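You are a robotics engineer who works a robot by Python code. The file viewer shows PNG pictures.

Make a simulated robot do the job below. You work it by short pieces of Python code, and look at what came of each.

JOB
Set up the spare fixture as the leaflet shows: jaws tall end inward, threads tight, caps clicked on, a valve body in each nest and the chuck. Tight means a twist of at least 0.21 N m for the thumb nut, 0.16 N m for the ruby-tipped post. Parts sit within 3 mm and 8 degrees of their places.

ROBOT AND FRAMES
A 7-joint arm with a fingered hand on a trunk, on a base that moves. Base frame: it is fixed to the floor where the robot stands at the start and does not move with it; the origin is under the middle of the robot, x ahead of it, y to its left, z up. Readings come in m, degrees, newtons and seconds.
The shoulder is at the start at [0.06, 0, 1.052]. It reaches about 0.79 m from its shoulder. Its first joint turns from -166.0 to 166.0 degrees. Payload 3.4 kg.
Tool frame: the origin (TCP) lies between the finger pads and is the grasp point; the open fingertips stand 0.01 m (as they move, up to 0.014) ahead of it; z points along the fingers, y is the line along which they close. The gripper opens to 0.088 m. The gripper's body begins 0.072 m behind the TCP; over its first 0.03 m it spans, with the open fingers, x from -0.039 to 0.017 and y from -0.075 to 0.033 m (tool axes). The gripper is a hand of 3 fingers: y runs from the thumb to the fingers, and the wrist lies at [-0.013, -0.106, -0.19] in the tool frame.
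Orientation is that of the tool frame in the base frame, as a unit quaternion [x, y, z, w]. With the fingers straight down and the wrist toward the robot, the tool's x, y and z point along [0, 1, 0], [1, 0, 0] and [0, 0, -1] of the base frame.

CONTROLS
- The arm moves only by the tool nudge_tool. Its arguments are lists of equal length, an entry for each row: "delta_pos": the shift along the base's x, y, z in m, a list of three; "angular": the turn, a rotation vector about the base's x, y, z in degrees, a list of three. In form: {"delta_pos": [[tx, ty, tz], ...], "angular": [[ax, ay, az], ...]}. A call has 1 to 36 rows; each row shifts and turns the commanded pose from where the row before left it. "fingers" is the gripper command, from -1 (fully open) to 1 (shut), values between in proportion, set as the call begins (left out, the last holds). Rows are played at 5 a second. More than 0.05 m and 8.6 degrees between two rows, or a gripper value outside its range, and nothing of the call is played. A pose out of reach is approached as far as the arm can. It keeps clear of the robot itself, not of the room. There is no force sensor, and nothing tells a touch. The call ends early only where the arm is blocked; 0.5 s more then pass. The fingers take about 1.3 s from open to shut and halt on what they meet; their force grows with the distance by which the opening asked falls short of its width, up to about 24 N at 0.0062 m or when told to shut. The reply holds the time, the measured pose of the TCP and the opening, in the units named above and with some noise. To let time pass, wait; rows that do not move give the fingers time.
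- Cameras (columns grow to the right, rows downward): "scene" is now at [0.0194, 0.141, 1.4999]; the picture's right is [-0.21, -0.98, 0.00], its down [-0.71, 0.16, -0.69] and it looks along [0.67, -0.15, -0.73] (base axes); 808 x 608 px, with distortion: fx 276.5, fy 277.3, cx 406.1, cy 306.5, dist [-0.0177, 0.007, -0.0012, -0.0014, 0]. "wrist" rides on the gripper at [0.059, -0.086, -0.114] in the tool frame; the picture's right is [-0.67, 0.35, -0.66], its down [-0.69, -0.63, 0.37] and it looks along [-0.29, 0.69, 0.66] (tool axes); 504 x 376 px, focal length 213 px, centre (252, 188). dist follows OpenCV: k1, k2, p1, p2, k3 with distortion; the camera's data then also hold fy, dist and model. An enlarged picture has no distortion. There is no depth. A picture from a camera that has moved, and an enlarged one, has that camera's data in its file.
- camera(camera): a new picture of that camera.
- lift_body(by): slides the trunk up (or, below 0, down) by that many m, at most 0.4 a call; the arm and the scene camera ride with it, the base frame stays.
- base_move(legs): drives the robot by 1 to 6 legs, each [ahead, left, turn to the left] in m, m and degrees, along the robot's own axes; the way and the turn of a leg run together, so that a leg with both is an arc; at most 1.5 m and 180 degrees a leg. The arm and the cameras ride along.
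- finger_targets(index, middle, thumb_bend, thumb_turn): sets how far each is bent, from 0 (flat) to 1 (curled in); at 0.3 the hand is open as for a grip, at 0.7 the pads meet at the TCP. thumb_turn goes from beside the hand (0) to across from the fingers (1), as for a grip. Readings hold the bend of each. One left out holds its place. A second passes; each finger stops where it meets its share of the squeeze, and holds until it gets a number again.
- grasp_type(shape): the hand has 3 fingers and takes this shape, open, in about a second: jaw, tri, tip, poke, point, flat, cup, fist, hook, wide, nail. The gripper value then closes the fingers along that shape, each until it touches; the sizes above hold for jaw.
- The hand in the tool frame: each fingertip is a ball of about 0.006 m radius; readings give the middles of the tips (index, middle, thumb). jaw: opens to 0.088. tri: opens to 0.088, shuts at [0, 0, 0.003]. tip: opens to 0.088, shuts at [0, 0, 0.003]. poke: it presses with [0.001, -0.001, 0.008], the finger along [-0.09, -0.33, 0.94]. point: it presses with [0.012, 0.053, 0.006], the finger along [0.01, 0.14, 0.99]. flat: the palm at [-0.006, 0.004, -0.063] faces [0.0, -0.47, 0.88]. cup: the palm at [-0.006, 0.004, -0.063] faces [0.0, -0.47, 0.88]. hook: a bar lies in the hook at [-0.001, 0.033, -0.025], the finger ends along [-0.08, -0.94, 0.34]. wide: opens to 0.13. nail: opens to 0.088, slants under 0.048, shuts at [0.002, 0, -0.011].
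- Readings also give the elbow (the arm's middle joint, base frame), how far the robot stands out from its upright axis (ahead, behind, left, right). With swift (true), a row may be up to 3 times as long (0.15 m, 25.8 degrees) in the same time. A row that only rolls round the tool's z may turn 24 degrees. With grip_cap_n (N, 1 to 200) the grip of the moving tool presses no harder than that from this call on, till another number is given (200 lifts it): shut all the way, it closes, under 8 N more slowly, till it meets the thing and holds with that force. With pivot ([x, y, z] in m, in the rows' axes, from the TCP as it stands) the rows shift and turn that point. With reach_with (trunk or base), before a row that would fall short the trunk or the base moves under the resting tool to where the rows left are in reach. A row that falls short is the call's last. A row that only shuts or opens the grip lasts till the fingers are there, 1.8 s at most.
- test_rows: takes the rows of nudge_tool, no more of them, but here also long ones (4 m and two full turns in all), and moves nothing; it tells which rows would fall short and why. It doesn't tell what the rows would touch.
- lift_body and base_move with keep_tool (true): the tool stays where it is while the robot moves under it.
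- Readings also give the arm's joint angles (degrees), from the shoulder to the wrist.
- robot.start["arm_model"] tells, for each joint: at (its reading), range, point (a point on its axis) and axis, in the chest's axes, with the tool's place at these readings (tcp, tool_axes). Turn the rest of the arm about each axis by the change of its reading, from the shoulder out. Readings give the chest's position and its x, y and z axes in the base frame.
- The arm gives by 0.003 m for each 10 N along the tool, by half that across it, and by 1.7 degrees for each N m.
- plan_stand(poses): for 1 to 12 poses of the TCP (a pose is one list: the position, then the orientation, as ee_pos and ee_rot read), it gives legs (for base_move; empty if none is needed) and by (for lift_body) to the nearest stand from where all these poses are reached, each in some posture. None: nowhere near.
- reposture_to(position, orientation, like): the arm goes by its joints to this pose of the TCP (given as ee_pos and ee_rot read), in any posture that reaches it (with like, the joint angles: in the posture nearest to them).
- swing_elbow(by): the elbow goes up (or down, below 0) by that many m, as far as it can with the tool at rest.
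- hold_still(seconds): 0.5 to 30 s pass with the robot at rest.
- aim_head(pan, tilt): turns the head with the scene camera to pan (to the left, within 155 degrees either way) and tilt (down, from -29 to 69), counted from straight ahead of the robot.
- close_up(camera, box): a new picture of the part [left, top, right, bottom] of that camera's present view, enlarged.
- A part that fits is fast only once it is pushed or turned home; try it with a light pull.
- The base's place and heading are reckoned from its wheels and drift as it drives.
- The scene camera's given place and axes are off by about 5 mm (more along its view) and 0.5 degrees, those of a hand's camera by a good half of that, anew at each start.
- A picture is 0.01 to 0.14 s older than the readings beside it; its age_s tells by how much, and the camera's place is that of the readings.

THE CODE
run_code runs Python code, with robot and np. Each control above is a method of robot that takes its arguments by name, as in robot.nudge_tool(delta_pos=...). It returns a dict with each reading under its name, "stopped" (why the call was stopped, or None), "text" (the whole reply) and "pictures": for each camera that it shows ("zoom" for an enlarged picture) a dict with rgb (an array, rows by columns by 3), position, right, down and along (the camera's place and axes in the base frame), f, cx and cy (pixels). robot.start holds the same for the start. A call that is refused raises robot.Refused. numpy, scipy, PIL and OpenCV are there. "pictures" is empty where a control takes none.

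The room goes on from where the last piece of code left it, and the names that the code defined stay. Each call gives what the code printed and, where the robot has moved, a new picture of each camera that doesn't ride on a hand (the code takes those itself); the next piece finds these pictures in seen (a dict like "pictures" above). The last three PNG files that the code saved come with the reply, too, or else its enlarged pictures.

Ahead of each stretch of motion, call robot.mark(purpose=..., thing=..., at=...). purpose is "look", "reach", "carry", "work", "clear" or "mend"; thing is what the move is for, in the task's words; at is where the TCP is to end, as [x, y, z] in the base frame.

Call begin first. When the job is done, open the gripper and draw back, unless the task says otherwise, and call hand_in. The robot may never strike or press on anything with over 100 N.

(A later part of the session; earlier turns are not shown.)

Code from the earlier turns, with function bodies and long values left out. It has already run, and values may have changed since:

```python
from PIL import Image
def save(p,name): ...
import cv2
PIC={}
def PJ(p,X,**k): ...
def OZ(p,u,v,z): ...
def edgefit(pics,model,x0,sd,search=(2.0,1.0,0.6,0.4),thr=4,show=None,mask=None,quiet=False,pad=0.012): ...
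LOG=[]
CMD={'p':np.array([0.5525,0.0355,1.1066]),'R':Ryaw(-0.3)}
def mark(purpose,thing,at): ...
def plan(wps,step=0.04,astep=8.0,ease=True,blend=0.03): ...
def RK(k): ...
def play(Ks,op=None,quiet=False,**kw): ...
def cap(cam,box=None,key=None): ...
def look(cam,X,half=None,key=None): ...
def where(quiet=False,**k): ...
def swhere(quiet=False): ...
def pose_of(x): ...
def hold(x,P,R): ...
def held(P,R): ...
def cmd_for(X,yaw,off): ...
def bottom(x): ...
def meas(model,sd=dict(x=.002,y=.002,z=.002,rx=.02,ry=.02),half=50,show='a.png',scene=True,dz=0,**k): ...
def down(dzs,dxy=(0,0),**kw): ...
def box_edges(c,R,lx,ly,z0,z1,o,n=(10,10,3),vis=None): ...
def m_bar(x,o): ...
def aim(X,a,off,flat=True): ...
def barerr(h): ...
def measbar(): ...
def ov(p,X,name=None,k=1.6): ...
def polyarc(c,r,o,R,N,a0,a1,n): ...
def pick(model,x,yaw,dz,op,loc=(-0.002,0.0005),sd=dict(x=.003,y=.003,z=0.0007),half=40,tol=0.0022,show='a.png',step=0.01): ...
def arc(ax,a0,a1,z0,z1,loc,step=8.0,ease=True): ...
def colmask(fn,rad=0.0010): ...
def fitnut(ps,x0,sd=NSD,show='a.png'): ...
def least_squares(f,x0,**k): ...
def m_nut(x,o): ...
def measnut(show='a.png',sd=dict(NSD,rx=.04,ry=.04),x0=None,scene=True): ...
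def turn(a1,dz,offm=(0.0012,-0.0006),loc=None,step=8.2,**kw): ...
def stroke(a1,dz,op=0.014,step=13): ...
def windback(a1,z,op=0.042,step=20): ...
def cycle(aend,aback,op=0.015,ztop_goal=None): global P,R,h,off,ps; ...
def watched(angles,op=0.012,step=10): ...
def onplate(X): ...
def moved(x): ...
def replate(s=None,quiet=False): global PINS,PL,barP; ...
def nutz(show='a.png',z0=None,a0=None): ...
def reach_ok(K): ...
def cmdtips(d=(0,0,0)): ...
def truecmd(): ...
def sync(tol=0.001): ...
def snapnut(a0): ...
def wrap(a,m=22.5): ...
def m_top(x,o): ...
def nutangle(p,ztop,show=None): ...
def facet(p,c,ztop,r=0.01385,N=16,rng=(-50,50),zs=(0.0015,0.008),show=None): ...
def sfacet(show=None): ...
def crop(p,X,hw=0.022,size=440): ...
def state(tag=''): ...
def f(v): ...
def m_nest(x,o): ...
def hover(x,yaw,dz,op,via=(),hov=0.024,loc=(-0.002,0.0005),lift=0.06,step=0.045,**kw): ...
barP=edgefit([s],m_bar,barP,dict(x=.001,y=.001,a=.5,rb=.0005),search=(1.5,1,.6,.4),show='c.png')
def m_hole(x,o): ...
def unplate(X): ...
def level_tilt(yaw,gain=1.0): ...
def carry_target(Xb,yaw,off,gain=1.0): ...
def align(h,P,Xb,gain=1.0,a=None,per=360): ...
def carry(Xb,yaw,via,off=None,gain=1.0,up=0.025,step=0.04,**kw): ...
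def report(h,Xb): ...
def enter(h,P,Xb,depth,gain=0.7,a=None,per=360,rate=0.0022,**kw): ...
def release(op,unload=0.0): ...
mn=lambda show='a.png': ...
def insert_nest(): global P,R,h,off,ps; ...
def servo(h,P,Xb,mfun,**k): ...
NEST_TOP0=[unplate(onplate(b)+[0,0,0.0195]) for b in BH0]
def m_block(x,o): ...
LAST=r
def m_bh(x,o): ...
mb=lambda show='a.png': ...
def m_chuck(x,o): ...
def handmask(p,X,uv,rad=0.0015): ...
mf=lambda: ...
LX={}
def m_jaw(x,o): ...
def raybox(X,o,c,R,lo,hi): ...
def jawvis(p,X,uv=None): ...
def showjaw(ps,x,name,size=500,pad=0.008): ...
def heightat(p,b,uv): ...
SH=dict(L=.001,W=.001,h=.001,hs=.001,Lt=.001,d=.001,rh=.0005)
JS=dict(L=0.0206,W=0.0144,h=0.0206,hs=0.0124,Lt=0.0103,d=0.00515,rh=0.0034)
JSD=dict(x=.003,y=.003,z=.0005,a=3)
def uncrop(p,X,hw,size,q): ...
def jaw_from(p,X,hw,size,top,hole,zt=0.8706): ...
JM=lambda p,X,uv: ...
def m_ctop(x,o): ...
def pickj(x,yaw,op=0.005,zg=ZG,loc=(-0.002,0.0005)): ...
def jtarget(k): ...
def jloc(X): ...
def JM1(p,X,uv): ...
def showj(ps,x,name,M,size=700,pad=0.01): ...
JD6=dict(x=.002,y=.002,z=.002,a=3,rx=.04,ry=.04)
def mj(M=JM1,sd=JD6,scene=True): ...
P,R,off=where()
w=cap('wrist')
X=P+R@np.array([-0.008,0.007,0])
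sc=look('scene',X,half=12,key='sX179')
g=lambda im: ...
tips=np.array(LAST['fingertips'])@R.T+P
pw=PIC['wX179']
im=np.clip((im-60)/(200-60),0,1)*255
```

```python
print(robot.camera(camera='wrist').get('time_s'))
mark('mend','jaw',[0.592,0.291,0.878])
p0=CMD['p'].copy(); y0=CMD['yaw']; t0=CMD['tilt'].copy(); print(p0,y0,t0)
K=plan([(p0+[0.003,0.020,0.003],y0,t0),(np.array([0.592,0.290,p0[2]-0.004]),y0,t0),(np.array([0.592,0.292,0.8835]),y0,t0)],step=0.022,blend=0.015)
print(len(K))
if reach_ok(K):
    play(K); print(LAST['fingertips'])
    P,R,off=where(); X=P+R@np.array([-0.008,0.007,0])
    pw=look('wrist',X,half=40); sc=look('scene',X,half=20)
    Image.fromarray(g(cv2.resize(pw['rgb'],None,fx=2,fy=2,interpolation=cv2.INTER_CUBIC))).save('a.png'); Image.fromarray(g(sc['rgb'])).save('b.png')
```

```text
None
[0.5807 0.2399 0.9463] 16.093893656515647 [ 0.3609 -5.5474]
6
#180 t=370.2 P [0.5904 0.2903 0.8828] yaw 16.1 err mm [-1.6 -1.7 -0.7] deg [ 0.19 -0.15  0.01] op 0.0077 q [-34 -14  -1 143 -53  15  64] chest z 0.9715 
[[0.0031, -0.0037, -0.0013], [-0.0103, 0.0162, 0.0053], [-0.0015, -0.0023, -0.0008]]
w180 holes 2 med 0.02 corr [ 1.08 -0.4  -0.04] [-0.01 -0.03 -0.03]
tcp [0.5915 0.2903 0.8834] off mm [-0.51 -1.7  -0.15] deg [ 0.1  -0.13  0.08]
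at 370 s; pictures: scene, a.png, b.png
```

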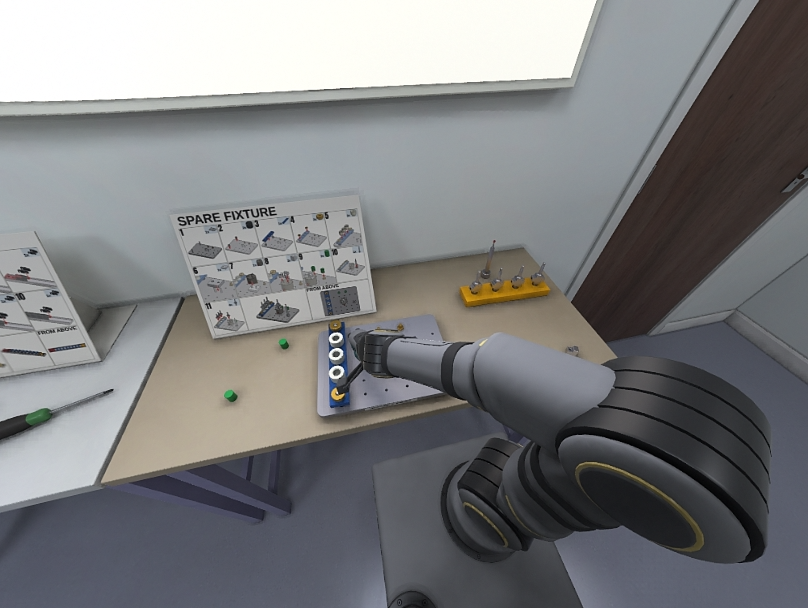

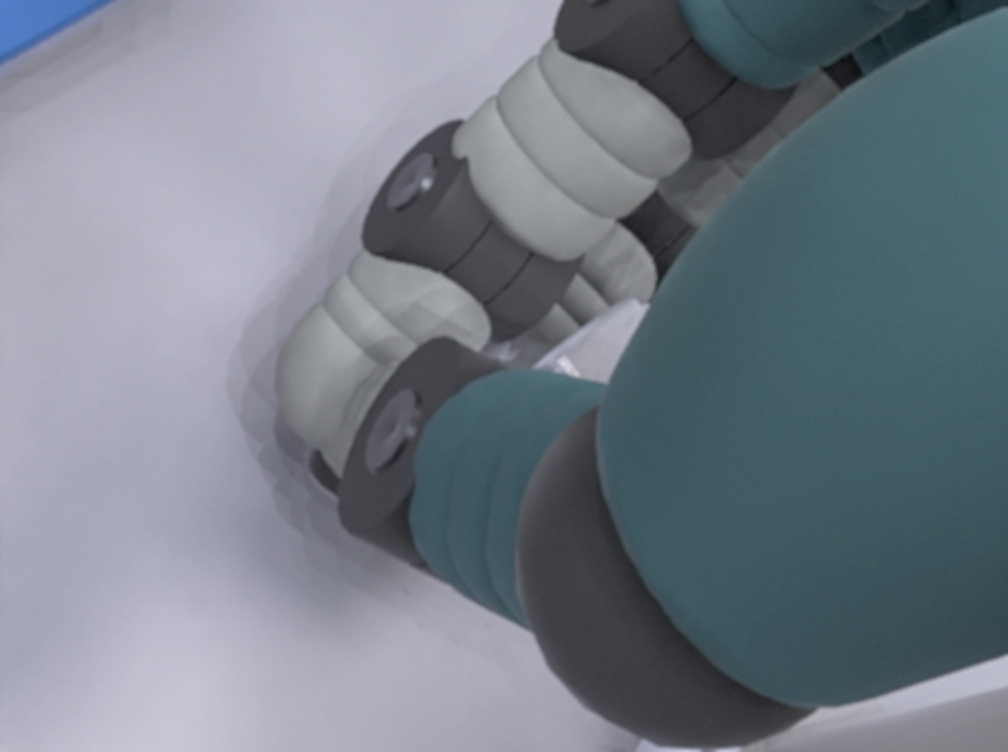

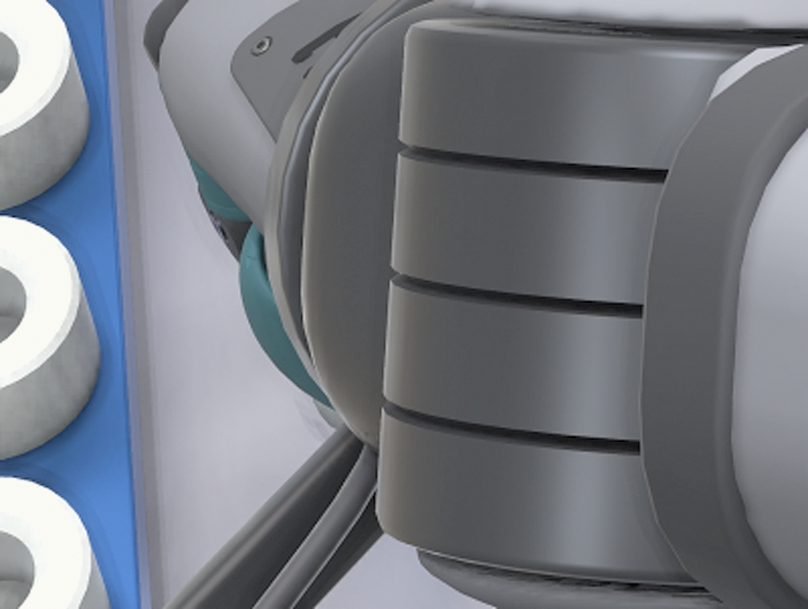

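```python
down([0.003,0.0055,0.0065],quiet=False); print(LAST['fingertips'])
play(np.array([np.r_[CMD['p'],CMD['yaw'],CMD['tilt']]]*2),op=0.036); print(LAST['fingertips']); sync()
P,R,off=where(); X=P+R@np.array([-0.008,0.007,0])
pw=look('wrist',X,half=45,key='wX182')
Image.fromarray(g(cv2.resize(pw['rgb'],None,fx=2,fy=2,interpolation=cv2.INTER_CUBIC))).save('a.png')
```

```text
#181 t=371.4 P [0.5916 0.292  0.8791] yaw 16.1 err mm [-0.4  0.   2.1] deg [ 0.14 -0.25  0.  ] op 0.0077 q [-32 -12   1 143 -57  14  68] chest z 0.9725 
[[0.0031, -0.0037, -0.0013], [-0.0102, 0.0145, 0.0033], [-0.0008, -0.0045, 0.0002]]
#182 t=373.5 P [0.5941 0.2941 0.8805] yaw 16.2 err mm [2.1 2.1 3.5] deg [ 0.24 -0.05  0.09] op 0.0399 q [-33 -12   0 143 -55  14  66] chest z 0.9726 
[[0.0049, 0.0284, 0.0025], [-0.0073, 0.0233, 0.0036], [-0.0004, -0.0244, 0.002]]
w182 holes 2 med 0.02 corr [ 0.38 -1.27 -1.54] [-0.02  0.01 -0.01]
tcp [0.5942 0.2922 0.8792] off mm [2.25 0.17 2.25] deg [ 0.32 -0.04  0.07]
at 374 s; pictures: scene, a.png
```

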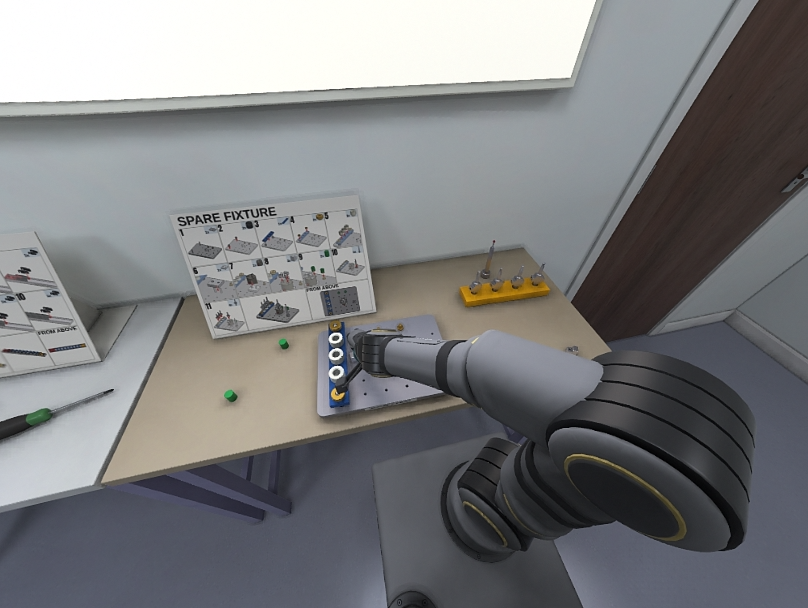

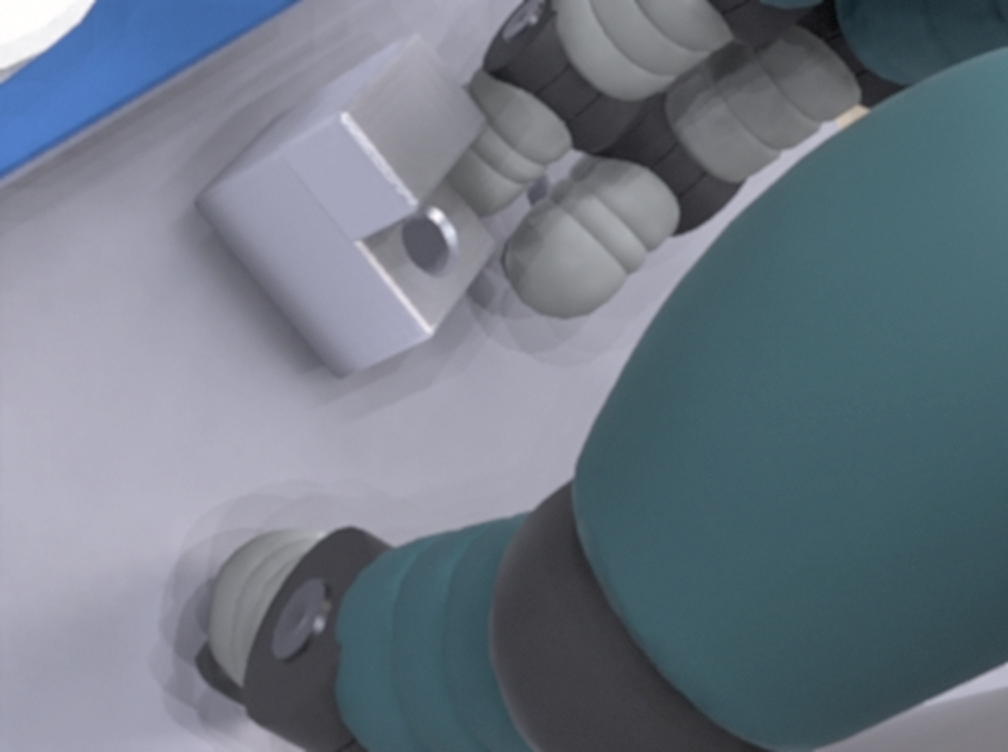

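```python
pw=PIC['wX182']; ZPL=0.8676
T=np.array([OZ(pw,u/2,v/2,ZPL+0.0206) for u,v in[(345,115),(417,36),(486,124),(415,205)]]); ho=OZ(pw,430/2,241/2,ZPL+0.0124); print(T,ho)
ct=T.mean(0); u=(ho-ct)[:2]; c=(ct+ho)/2
J1=dict(x=c[0],y=c[1],z=ZPL+0.0206,a=np.degrees(np.arctan2(u[1],u[0])),**JS)
J1=edgefit([pw],m_jaw,J1,dict(JSD,a=6,rx=.03,ry=.03) if 0 else dict(JSD,a=6),search=(1.5,1,.6,.4),mask=jawvis); showjaw([pw],J1,'a.png',size=700)
J1t=edgefit([pw],m_jaw,dict(J1,rx=0,ry=0),dict(JSD,a=6,rx=.05,ry=.05,z=.002),search=(1,.6,.4),mask=jawvis)
print('in tool',R.T@(pose_of(J1)[0]-P)*1e3); print(np.array(LAST['fingertips'])@R.T+P); print(barP,[onplate(n) for n in NEST_TOP0] if isinstance(NEST_TOP0,(list,np.ndarray)) else NEST_TOP0)
save(PIC['w182'],'b.png')
```

```text
[[0.5953 0.3148 0.8882]
 [0.609  0.3166 0.8882]
 [0.6103 0.3065 0.8882]
 [0.5963 0.3053 0.8882]] [0.6044 0.3004 0.88  ]
{'x': 0.60028, 'y': 0.30632, 'z': 0.89153, 'a': -83.22378} n [111] inl 0.66
{'x': 0.60141, 'y': 0.30631, 'z': 0.89052, 'a': -83.78136, 'rx': -0.02831, 'ry': 0.0115} n [116] inl 0.67
in tool [ 11.7257  10.8852 -11.4682]
[[0.6203 0.3048 0.8794]
 [0.6189 0.2917 0.878 ]
 [0.5712 0.285  0.8749]]
{'x': np.float64(0.594277883816793), 'y': np.float64(0.3445338910819876), 'z': np.float64(0.8948208287280646), 'a': np.float64(178.5056358532313), 'L': np.float64(0.20969134698045772), 'W': np.float64(0.037533960609360324), 'h': np.float64(0.011072276370031388), 'd': np.float64(0.08792133393315885), 'e': np.float64(0.04394611957725715), 'rs': np.float64(0.0043959437648604365), 'rb': np.float64(0.010160563156028346), 'rx': np.float64(0.0049083976242128135), 'ry': np.float64(0.0014732261022213156)} [array([0.6383, 0.3435, 0.9148]), array([0.5941, 0.3447, 0.9148]), array([0.5501, 0.3457, 0.9148])]
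at 374 s; pictures: a.png, b.png
```

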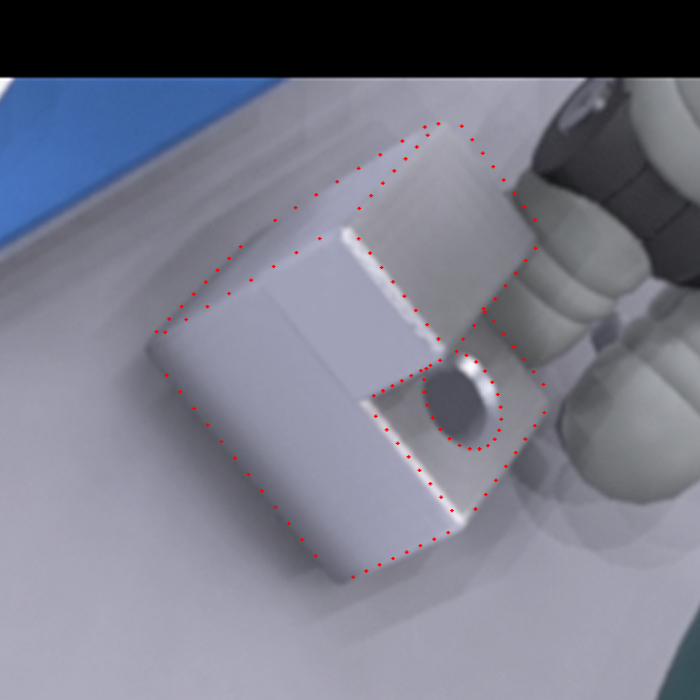

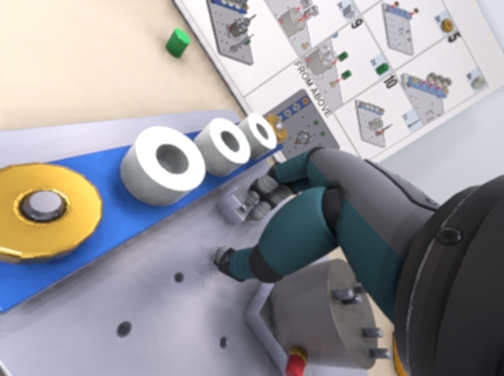

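```python
P,R,off=where(); pw=look('wrist',[0.603,0.306,0.878],half=31.5,key='wX182b')
Image.fromarray(g(cv2.resize(pw['rgb'],None,fx=2,fy=2,interpolation=cv2.INTER_CUBIC))).save('b.png')
x0=dict(J1,x=0.6035,y=0.3056,z=0.8882,rx=0,ry=0)
xa=edgefit([pw],m_jaw,x0,dict(x=.003,y=.003,a=6),search=(1.5,1,.6,.4),mask=jawvis)
xb=edgefit([pw],m_jaw,xa,dict(x=.003,y=.003,a=6,rx=.1,ry=.1,z=.005),search=(1,.6,.4),mask=jawvis)
xc=edgefit([pw],m_jaw,xa,dict(x=.003,y=.003,a=6,**SH),search=(1,.6,.4),mask=jawvis)
showjaw([pw],xa,'a.png',size=700); showjaw([pw],xb,'c.png',size=700)
r=robot.camera(camera='wrist'); print(r['text'][:600])
```

```text
w182 holes 2 med 0.04 corr [ 0.86 -0.19 -2.26] [-0.   -0.02 -0.07]
tcp [0.5942 0.2928 0.8802] off mm [2.19 0.84 3.16] deg [ 0.31 -0.    0.19]
{'x': 0.60341, 'y': 0.30694, 'a': -82.8244} n [125] inl 0.52
{'x': 0.60174, 'y': 0.30734, 'z': 0.88999, 'a': -83.42752, 'rx': -0.02001, 'ry': 0.01409} n [128] inl 0.73
{'x': 0.60358, 'y': 0.3068, 'a': -82.78757, 'L': 0.02132, 'W': 0.01388, 'h': 0.02117, 'hs': 0.01302, 'Lt': 0.01053, 'd': 0.00506, 'rh': 0.00349} n [124] inl 0.87
taken
at 374 s; pictures: b.png, a.png, c.png
```

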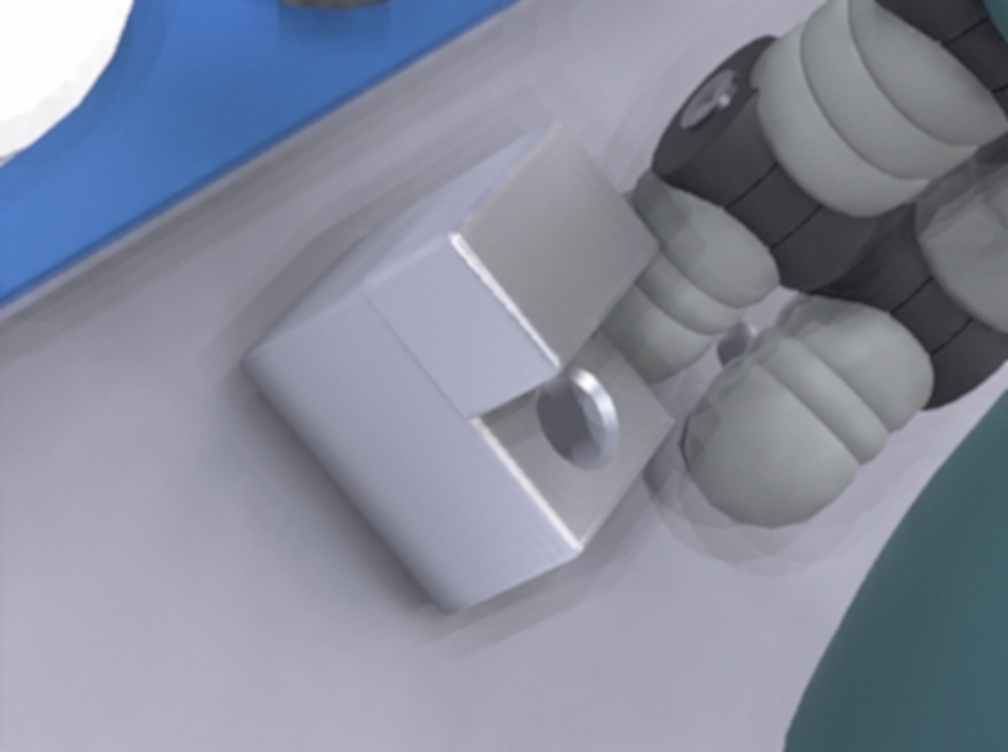

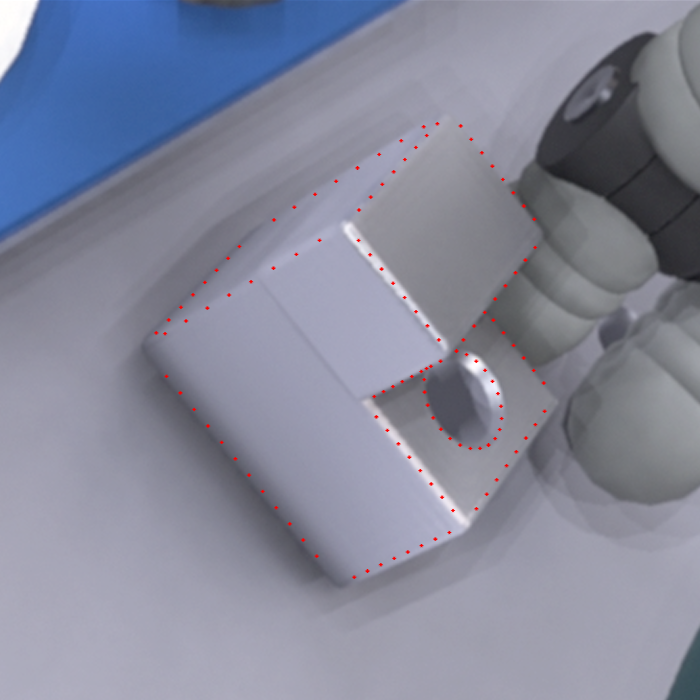

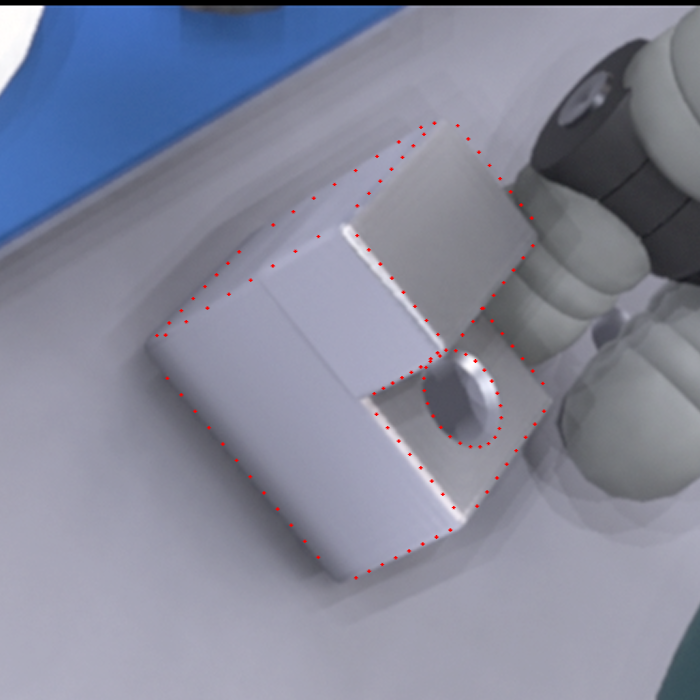

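```python
for e in LOG:
    r=e['r']
    if r['opening']<0.045 and (e['n']<48 or e['n']>128): print(e['n'],r['time_s'],r['opening'],r['bend'],(np.array(r['fingertips'])*1e3).round(1).tolist())
```

```text
7 11.6 0.0122 [0.66, 0.64, 0.63, 1.0] [[5.1, 10.2, 4.2], [-9.1, 13.1, 3.4], [-0.3, -14.6, 2.9]]
8 14.9 0.0098 [0.69, 0.64, 0.64, 1.0] [[5.7, 6.5, 2.2], [-10.1, 12.0, 2.6], [0.5, -14.5, 2.6]]
9 15.6 0.0098 [0.69, 0.64, 0.64, 1.0] [[5.7, 6.5, 2.2], [-10.5, 12.5, 4.1], [-1.2, -13.9, 3.3]]
10 17.0 0.0103 [0.7, 0.64, 0.64, 1.0] [[5.7, 6.5, 2.2], [-8.3, 13.4, 2.6], [0.6, -14.0, 2.9]]
11 18.6 0.0097 [0.69, 0.64, 0.64, 1.0] [[5.7, 6.5, 2.2], [-8.3, 13.4, 2.6], [0.6, -14.0, 2.9]]
12 20.3 0.0442 [0.49, 0.5, 0.51, 1.0] [[5.6, 28.3, 3.5], [-9.8, 27.6, 4.2], [-0.2, -28.9, 2.9]]
13 24.7 0.0446 [0.49, 0.5, 0.51, 1.0] [[5.6, 28.3, 3.5], [-9.8, 27.6, 4.2], [-0.2, -28.9, 2.9]]
14 26.0 0.0446 [0.49, 0.5, 0.51, 1.0] [[5.6, 28.3, 3.5], [-9.8, 27.6, 4.2], [-0.2, -28.9, 2.9]]
15 27.6 0.0148 [0.65, 0.65, 0.61, 1.0] [[3.9, 11.9, 3.0], [-9.4, 12.2, 2.2], [-0.1, -14.2, 1.9]]
16 32.2 0.0147 [0.66, 0.64, 0.62, 1.0] [[6.7, 11.3, 2.8], [-9.0, 13.5, 3.9], [-0.1, -14.2, 1.9]]
17 34.0 0.0133 [0.66, 0.64, 0.63, 1.0] [[5.1, 9.6, 3.0], [-9.5, 12.7, 3.5], [1.0, -13.9, 2.5]]
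18 35.9 0.015 [0.68, 0.65, 0.62, 1.0] [[5.1, 9.6, 3.0], [-8.6, 11.6, 2.9], [1.0, -13.9, 2.5]]
22 43.7 0.0309 [0.55, 0.55, 0.57, 1.0] [[4.8, 24.1, 3.3], [-8.4, 23.0, 2.7], [0.5, -22.0, 1.9]]
23 45.3 0.0313 [0.55, 0.55, 0.55, 1.0] [[4.2, 22.4, 2.9], [-8.4, 23.0, 2.7], [0.8, -22.8, 1.9]]
24 47.1 0.0313 [0.55, 0.55, 0.55, 1.0] [[4.2, 22.4, 2.9], [-8.4, 23.0, 2.7], [0.8, -22.8, 1.9]]
25 48.2 0.0435 [0.5, 0.5, 0.5, 1.0] [[5.5, 28.4, 3.1], [-10.2, 27.9, 2.3], [0.2, -29.7, 3.2]]
26 49.2 0.0437 [0.5, 0.5, 0.5, 1.0] [[5.5, 28.4, 3.1], [-10.2, 27.9, 2.3], [0.2, -29.7, 3.2]]
27 50.1 0.0343 [0.56, 0.56, 0.53, 1.0] [[5.3, 21.1, 3.5], [-11.2, 22.6, 3.0], [-0.2, -24.1, 2.4]]
28 51.7 0.0289 [0.57, 0.56, 0.55, 1.0] [[5.3, 21.1, 3.5], [-8.7, 21.0, 2.8], [-0.2, -24.1, 2.4]]
29 55.5 0.0291 [0.57, 0.56, 0.55, 1.0] [[4.3, 19.8, 2.9], [-8.7, 21.0, 2.8], [-0.2, -24.1, 2.4]]
30 56.2 0.0291 [0.57, 0.56, 0.55, 1.0] [[5.1, 21.3, 3.1], [-8.7, 21.0, 2.8], [0.4, -24.4, 2.2]]
31 57.7 0.0291 [0.57, 0.56, 0.55, 1.0] [[5.1, 21.3, 3.1], [-8.7, 21.0, 2.8], [0.4, -24.4, 2.2]]
32 59.1 0.0291 [0.57, 0.56, 0.55, 1.0] [[5.1, 21.3, 3.1], [-8.7, 21.0, 2.8], [0.4, -24.0, 2.5]]
36 66.3 0.0194 [0.62, 0.61, 0.59, 1.0] [[4.5, 14.5, 3.0], [-8.7, 15.7, 3.1], [0.0, -17.1, 2.1]]
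37 69.5 0.0177 [0.65, 0.61, 0.6, 1.0] [[5.9, 12.3, 3.1], [-10.3, 16.6, 3.8], [0.0, -17.1, 2.1]]
38 70.3 0.0176 [0.64, 0.61, 0.6, 1.0] [[5.0, 11.9, 2.5], [-10.2, 16.2, 2.9], [0.0, -17.1, 2.1]]
39 71.5 0.0175 [0.64, 0.61, 0.6, 1.0] [[5.0, 12.8, 2.8], [-8.7, 16.7, 3.7], [1.3, -17.8, 3.2]]
40 72.5 0.0173 [0.64, 0.61, 0.6, 1.0] [[5.0, 12.8, 2.8], [-8.7, 16.7, 3.7], [1.3, -17.8, 3.2]]
41 73.5 0.0186 [0.65, 0.62, 0.6, 1.0] [[5.4, 12.0, 2.6], [-8.7, 14.9, 3.2], [-0.2, -18.2, 3.2]]
42 74.6 0.0172 [0.65, 0.62, 0.6, 1.0] [[5.9, 12.1, 3.4], [-8.7, 14.9, 3.2], [0.4, -18.0, 2.3]]
43 77.8 0.0173 [0.65, 0.62, 0.59, 1.0] [[3.5, 12.2, 2.4], [-8.7, 14.9, 3.2], [0.4, -18.0, 2.3]]
44 81.6 0.0173 [0.64, 0.62, 0.6, 1.0] [[5.0, 11.9, 3.9], [-9.5, 15.0, 3.2], [-0.3, -16.5, 2.4]]
45 85.8 0.0421 [0.51, 0.51, 0.51, 1.0] [[5.8, 27.4, 4.0], [-9.2, 27.1, 3.6], [-0.5, -28.1, 3.4]]
46 87.3 0.0187 [0.62, 0.62, 0.6, 1.0] [[5.5, 14.8, 3.1], [-10.2, 15.2, 3.4], [-0.5, -15.5, 2.5]]
47 91.4 0.019 [0.62, 0.61, 0.6, 1.0] [[4.7, 14.9, 3.0], [-10.3, 17.0, 3.5], [-0.5, -15.5, 2.5]]
129 284.9 0.0229 [0.61, 0.6, 0.59, 1.0] [[3.1, 16.4, 3.0], [-9.6, 18.3, 1.8], [0.0, -17.8, 2.0]]
133 291.6 0.0254 [0.61, 0.59, 0.58, 1.0] [[4.7, 16.7, 2.9], [-8.9, 19.7, 2.7], [0.1, -17.1, 1.2]]
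134 294.7 0.0235 [0.6, 0.59, 0.59, 1.0] [[4.7, 16.7, 2.9], [-8.9, 19.7, 2.7], [0.0, -17.5, 2.5]]
135 295.5 0.0234 [0.6, 0.59, 0.59, 1.0] [[4.7, 16.7, 2.9], [-8.9, 19.7, 2.7], [0.0, -17.5, 2.5]]
136 296.3 0.024 [0.61, 0.59, 0.59, 1.0] [[5.0, 15.7, 2.2], [-9.4, 17.5, 3.5], [0.0, -17.5, 2.5]]
137 296.8 0.0234 [0.61, 0.59, 0.59, 1.0] [[5.0, 15.7, 2.2], [-9.4, 17.5, 3.5], [0.0, -17.5, 2.5]]
138 297.8 0.024 [0.61, 0.59, 0.59, 1.0] [[5.0, 15.7, 2.2], [-9.4, 17.5, 3.5], [0.0, -17.5, 2.5]]
139 299.2 0.024 [0.61, 0.59, 0.59, 1.0] [[5.0, 15.7, 2.2], [-9.4, 17.5, 3.5], [0.0, -17.5, 2.5]]
140 300.3 0.0412 [0.5, 0.5, 0.55, 1.0] [[4.9, 28.1, 3.9], [-8.7, 28.6, 2.9], [0.5, -28.1, 1.5]]
143 306.8 0.0213 [0.61, 0.59, 0.58, 1.0] [[5.5, 15.9, 1.9], [-10.3, 17.8, 3.4], [0.0, -18.3, 2.1]]
144 310.9 0.0218 [0.61, 0.6, 0.59, 1.0] [[5.4, 15.6, 3.3], [-8.3, 17.4, 4.0], [0.5, -20.0, 3.0]]
145 311.6 0.0218 [0.61, 0.6, 0.59, 1.0] [[5.4, 15.6, 3.3], [-8.3, 17.4, 4.0], [0.5, -20.0, 3.0]]
146 312.5 0.0211 [0.61, 0.6, 0.6, 1.0] [[5.4, 15.6, 3.3], [-8.3, 17.4, 4.0], [0.4, -20.1, 2.6]]
147 313.9 0.0231 [0.61, 0.6, 0.59, 1.0] [[5.4, 15.6, 3.3], [-8.5, 16.3, 2.5], [0.1, -20.1, 2.9]]
148 315.0 0.0418 [0.5, 0.5, 0.53, 1.0] [[5.1, 28.1, 2.6], [-8.7, 28.1, 4.6], [0.7, -28.7, 3.6]]
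173 358.6 0.0344 [0.55, 0.54, 0.53, 1.0] [[5.2, 23.2, 2.6], [-9.2, 22.9, 4.4], [0.2, -24.0, 1.9]]
174 360.0 0.0344 [0.55, 0.54, 0.53, 1.0] [[5.2, 23.2, 2.6], [-9.2, 22.9, 4.4], [0.2, -24.0, 1.9]]
175 361.5 0.0227 [0.59, 0.59, 0.59, 1.0] [[5.8, 16.8, 3.5], [-9.3, 17.5, 3.3], [0.0, -18.5, 2.4]]
176 363.0 0.0103 [0.67, 0.67, 0.64, 1.0] [[2.3, 9.7, 3.0], [-9.3, 10.1, 3.2], [-0.4, -12.0, 2.0]]
177 366.5 0.0101 [0.67, 0.67, 0.63, 1.0] [[2.3, 9.7, 3.0], [-9.3, 10.1, 3.2], [-0.4, -12.5, 1.9]]
178 367.3 0.0106 [0.7, 0.65, 0.63, 1.0] [[6.1, 8.2, 1.7], [-9.6, 11.9, 3.6], [-4.7, -12.7, 0.1]]
179 368.3 0.0074 [0.74, 0.6, 0.67, 1.0] [[5.1, -3.2, -1.1], [-10.7, 15.8, 4.7], [-1.5, -2.3, -0.8]]
180 370.2 0.0077 [0.74, 0.6, 0.67, 1.0] [[3.1, -3.7, -1.3], [-10.3, 16.2, 5.3], [-1.5, -2.3, -0.8]]
181 371.4 0.0077 [0.74, 0.61, 0.67, 1.0] [[3.1, -3.7, -1.3], [-10.2, 14.5, 3.3], [-0.8, -4.5, 0.2]]
182 373.5 0.0399 [0.5, 0.55, 0.52, 1.0] [[4.9, 28.4, 2.5], [-7.3, 23.3, 3.6], [-0.4, -24.4, 2.0]]
at 374 s; pictures: none, as the robot has not moved
```

```python
JS.update(L=0.0211,W=0.0141,h=0.0210,hs=0.0128,Lt=0.0105,d=0.00505,rh=0.00345)
J1=dict(xc,**JS); J1.update(z=ZPL+0.0210,rx=0,ry=0)
yw=5.0; tl=np.array([7.0,0.6]); Rr=RK(np.r_[0,0,0,yw,tl])
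gp=np.array([J1['x'],J1['y'],ZPL+0.0085])   # pinch point at tip level
tg=gp-Rr@np.array([-0.0012,0.0005,0.003]); print(tg)
mark('mend','jaw',tg)
p0=CMD['p'].copy()
K=plan([(p0+[0.004,0.001,0.005],CMD['yaw']-3,np.array([2,-2.])),(tg+[-0.0003,0.0008,0.0015],yw,tl)],step=0.008,astep=5,blend=0.003)
print(len(K))
if reach_ok(K):
    play(K); print(LAST['fingertips'])
    P,R,off=where(); pw=look('wrist',P,half=50)
    x2=edgefit([pw],m_jaw,J1,dict(x=.003,y=.003,a=6,z=.0005),search=(2,1,.6,.4),mask=JM); showjaw([pw],x2,'a.png',size=800,pad=0.03)
    print('loc',R.T@(np.array([x2['x'],x2['y'],x2['z']-0.0125])-P)*1e3)
```

```text
[0.603  0.3076 0.8792]
5
#183 t=375.4 P [0.6036 0.3086 0.8787] yaw 5.0 err mm [ 0.9  0.2 -2. ] deg [-0.13 -0.52 -0.02] op 0.037 q [-36  -7  -3 136 -40  18  65] chest z 0.9726 
[[0.0047, 0.0243, 0.004], [-0.0095, 0.0243, 0.0037], [0.0018, -0.0248, 0.0019]]
w183 holes 1 med 0.00 corr [-0.01  0.73 -0.23] [0.03 0.   0.  ]
tcp [0.6036 0.3073 0.8788] off mm [ 0.88 -1.07 -1.96] deg [-0.14 -0.55  0.16]
{'x': 0.60336, 'y': 0.30695, 'z': 0.88803, 'a': -83.01358} n [103] inl 0.81
loc [-0.7151 -0.29    3.1692]
at 375 s; pictures: scene, a.png
```

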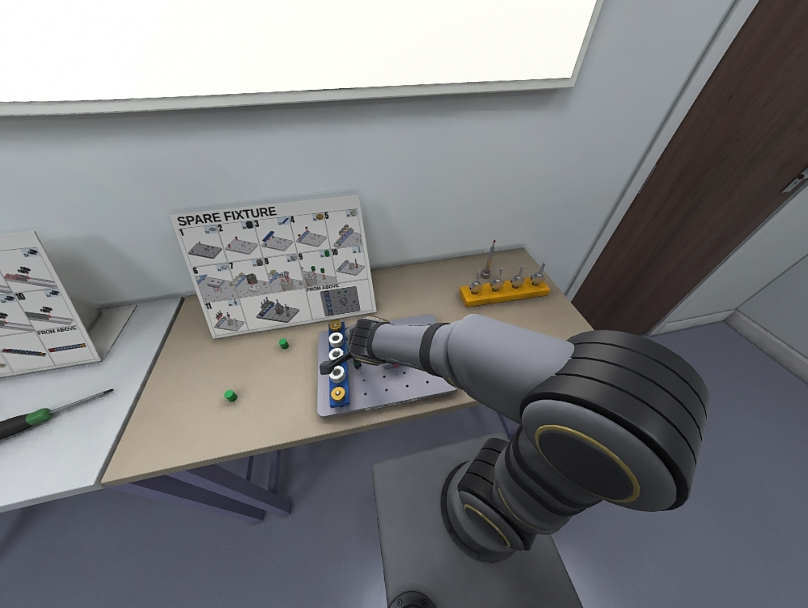

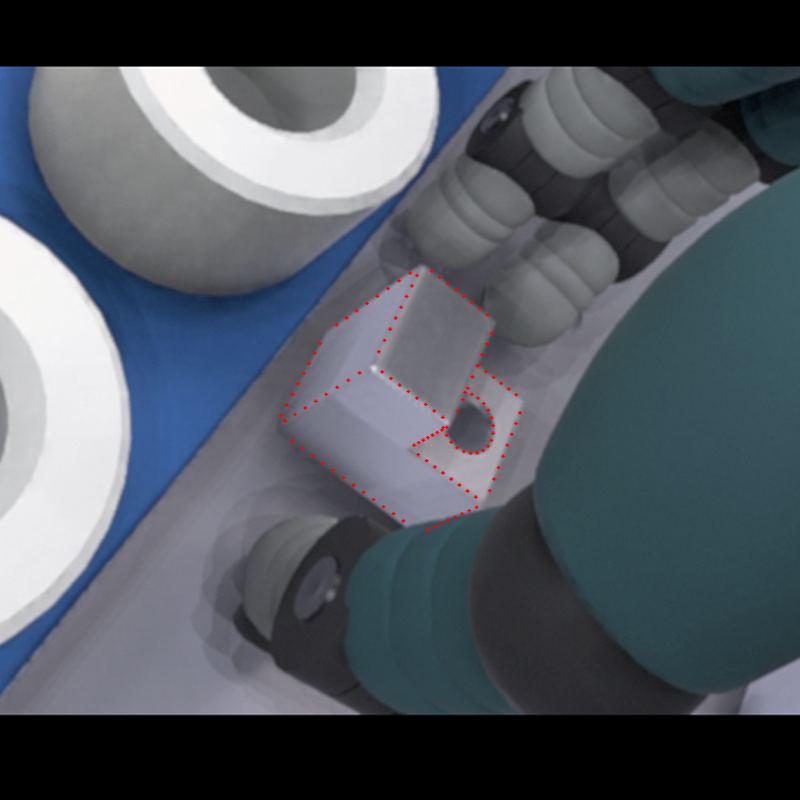

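```python
play(np.array([np.r_[CMD['p']+[0,0.0005,0.0005],CMD['yaw']+1.5,CMD['tilt']]]*5),op=0.0095); print(LAST['fingertips'],LAST['bend'])
P,R,off=where(); pw=look('wrist',P,half=31.5)
h=edgefit([pw],m_jaw,x2,dict(x=.003,y=.003,a=6,z=.0005,rx=.02,ry=.02),search=(2,1,.6,.4),mask=JM); showjaw([pw],h,'a.png',size=800,pad=0.015); hold(h,P,R)
```

```text
#184 t=377.0 P [0.6036 0.3093 0.8811] yaw 6.6 err mm [ 0.9  0.4 -0.1] deg [-0.13 -0.44  0.11] op 0.0112 q [-37  -8  -4 136 -38  18  61] chest z 0.9727 
[[0.0039, 0.0096, 0.0033], [-0.0083, 0.0118, 0.0028], [0.0, -0.012, 0.0021]] [0.66, 0.66, 0.64, 1.0]
w184 holes 1 med 0.01 corr [ 0.55  1.17 -0.15] [ 0.03 -0.02  0.01]
tcp [0.6039 0.308  0.8801] off mm [ 1.17 -0.85 -1.15] deg [-0.09 -0.41  0.2 ]
{'x': 0.60594, 'y': 0.30628, 'z': 0.88725, 'a': -82.43732, 'rx': 0.00658, 'ry': 0.02465} n [69] inl 0.71
in hand mm [-1.1   1.92 -7.34]
at 377 s; pictures: scene, a.png
```

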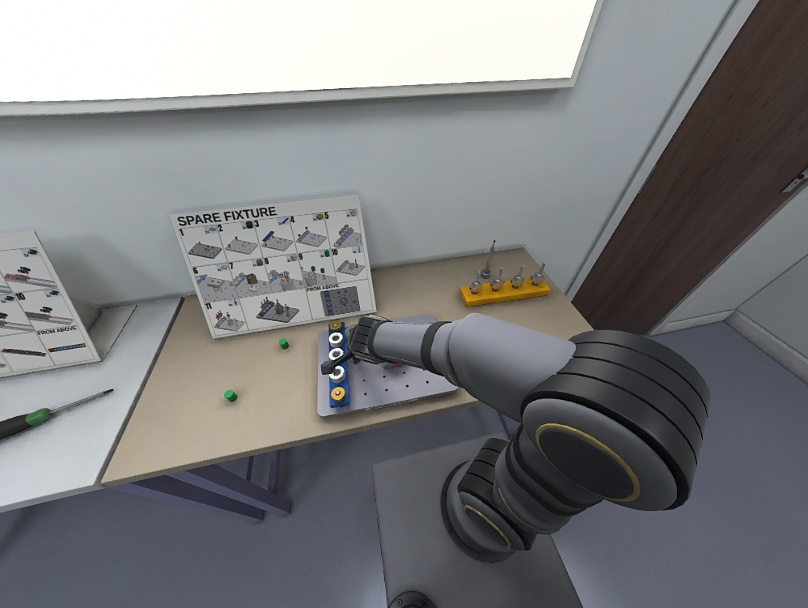

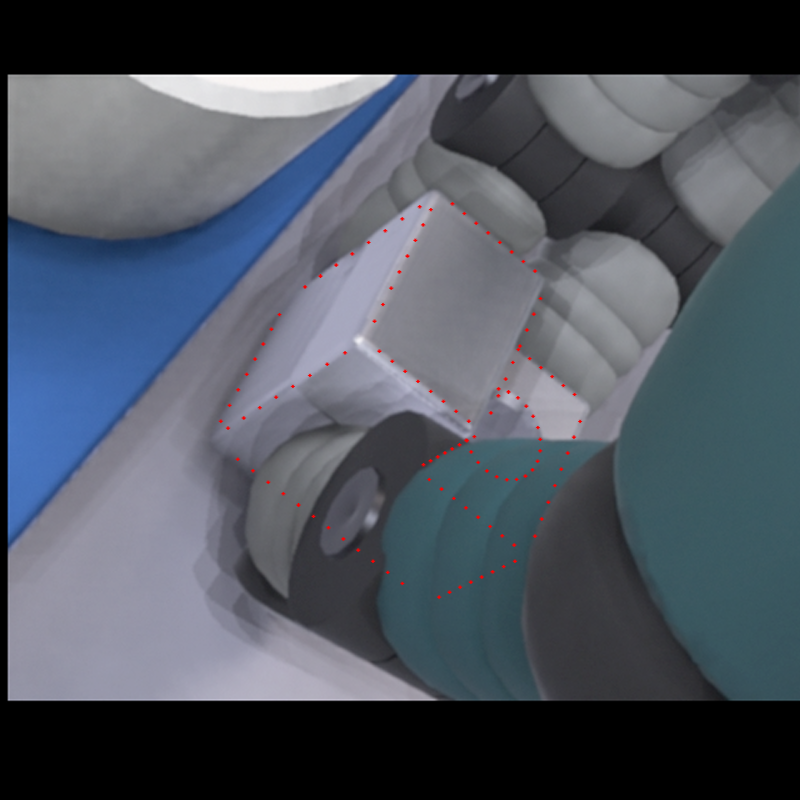

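```python
hh=dict(h,x=0.6043,y=0.3066,z=0.8885,rx=0,ry=0); hold(hh,P,R)
XT,AT=jtarget(0); yawT=CMD['yaw']+wrap(AT-hh['a'],360); print(XT,AT,yawT,level_tilt(yawT,1.0))
mark('carry','jaw',[XT[0],XT[1],0.936])
p0=CMD['p'].copy()
tg=carry(XT+[0,0,0.005],yawT,[(p0+[0,-0.008,0.035],CMD['yaw']+2,CMD['tilt']),([0.605,0.285,0.958],35,level_tilt(35,1.0))],gain=1,up=0.011,step=0.03)
print(LAST['fingertips'])
P,R,off=where(); swhere()
pw=look('wrist',P,half=31.5); sc=look('scene',P,half=12); 
h=held(P,R); showjaw([pw,sc],h,'a.png',pad=.012,size=700)
```

```text
in hand mm [-0.45  0.34 -8.54]
[0.6095 0.2196 0.9334] -0.95 87.98732351911838 [0.8349 6.8459]
#185 t=380.1 P [0.6089 0.2206 0.9506] yaw 88.1 err mm [ 1.8  0.2 -0.1] deg [ 0.22 -0.07  0.14] op 0.0094 q [-108  -39  -88  107   -2   66  -68] chest z 0.9726 
synced by [ 1.3  0.2 -1.2]
[[0.0053, 0.0097, 0.0037], [-0.0083, 0.0118, 0.0028], [0.0008, -0.013, 0.0019]]
w185 holes 9 med 0.03 corr [ 0.84 -0.56 -1.59] [-0.06 -0.03 -0.04]
tcp [0.6093 0.2206 0.949 ] off mm [ 0.96 -0.02 -0.53] deg [ 0.09 -0.1   0.22]
s185 holes 13 med 0.03 corr [ 0.43 -0.17  0.34] [-0.    0.03  0.01]
at 380 s; pictures: scene, a.png
```

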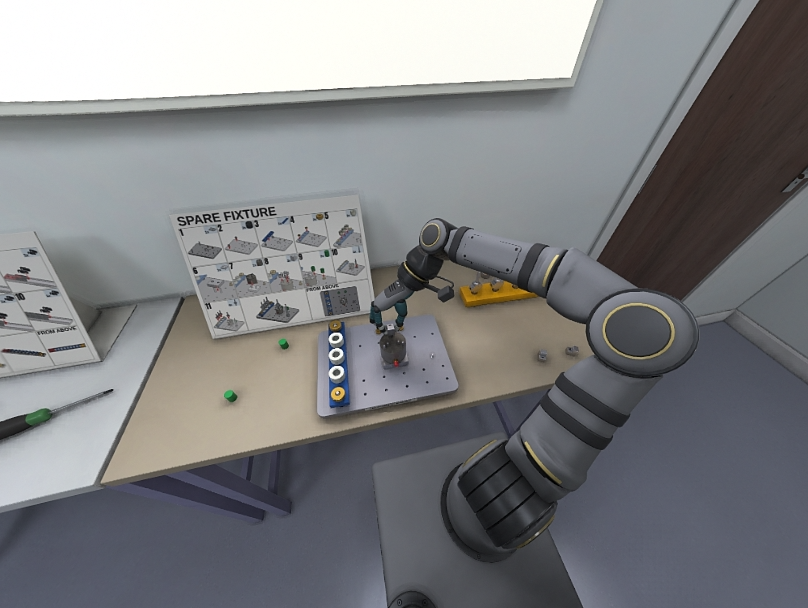

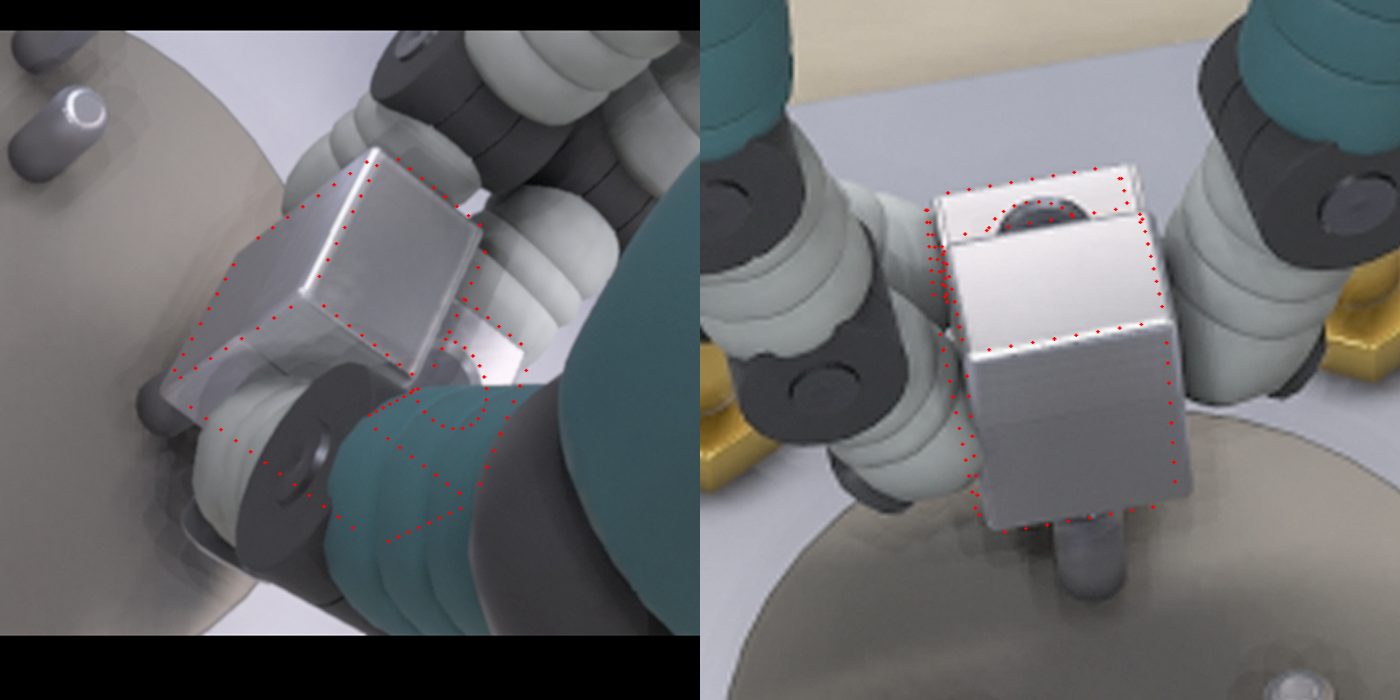

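```python
def JM2(p,X,uv):
    l=jloc(X); x,y,z=l.T; hole=(np.hypot(x-5.05,y)<3.7)&(abs(z-LX['x']['hs']*1e3)<.2)
    if p['cam']=='wrist': k=(x<-10.2)|(z>20.5)|((y>2)&(z>12)&~hole)|((y<0)&(x<-8.5))
    else: k=np.ones(len(X),bool)
    return k&jawvis(p,X)
h=edgefit([pw,sc],m_jaw,h,JD6,search=(1.5,1,.6,.4,.3),mask=JM2,thr=2.5); report(h,XT)
hs_=edgefit([pw,sc],m_jaw,h,dict(JD6,L=.0005,W=.0005,h=.0005,hs=.0005,Lt=.0005),search=(.6,.4,.3),mask=JM2,thr=2.5); report(hs_,XT)
showj([pw,sc],h,'a.png',JM2); showj([pw,sc],hs_,'b.png',JM2); hold(h,P,R)
```

```text
{'x': 0.60985, 'y': 0.22037, 'z': 0.95784, 'a': -0.82793, 'rx': -0.03438, 'ry': -0.02416} n [64, 119] inl 0.66
ERR mm [-0.83 -0.02 -3.46] tilt deg [-2.  -1.4] a -0.8
{'x': 0.60984, 'y': 0.22039, 'z': 0.95789, 'a': -0.81173, 'L': 0.02107, 'W': 0.0141, 'h': 0.02045, 'hs': 0.0122, 'Lt': 0.01041, 'rx': -0.0355, 'ry': -0.02195} n [52, 119] inl 0.75
ERR mm [-0.76 -0.04 -4.06] tilt deg [-2.  -1.3] a -0.8
in hand mm [ 0.46 -0.08 -8.88]
at 380 s; pictures: a.png, b.png
```

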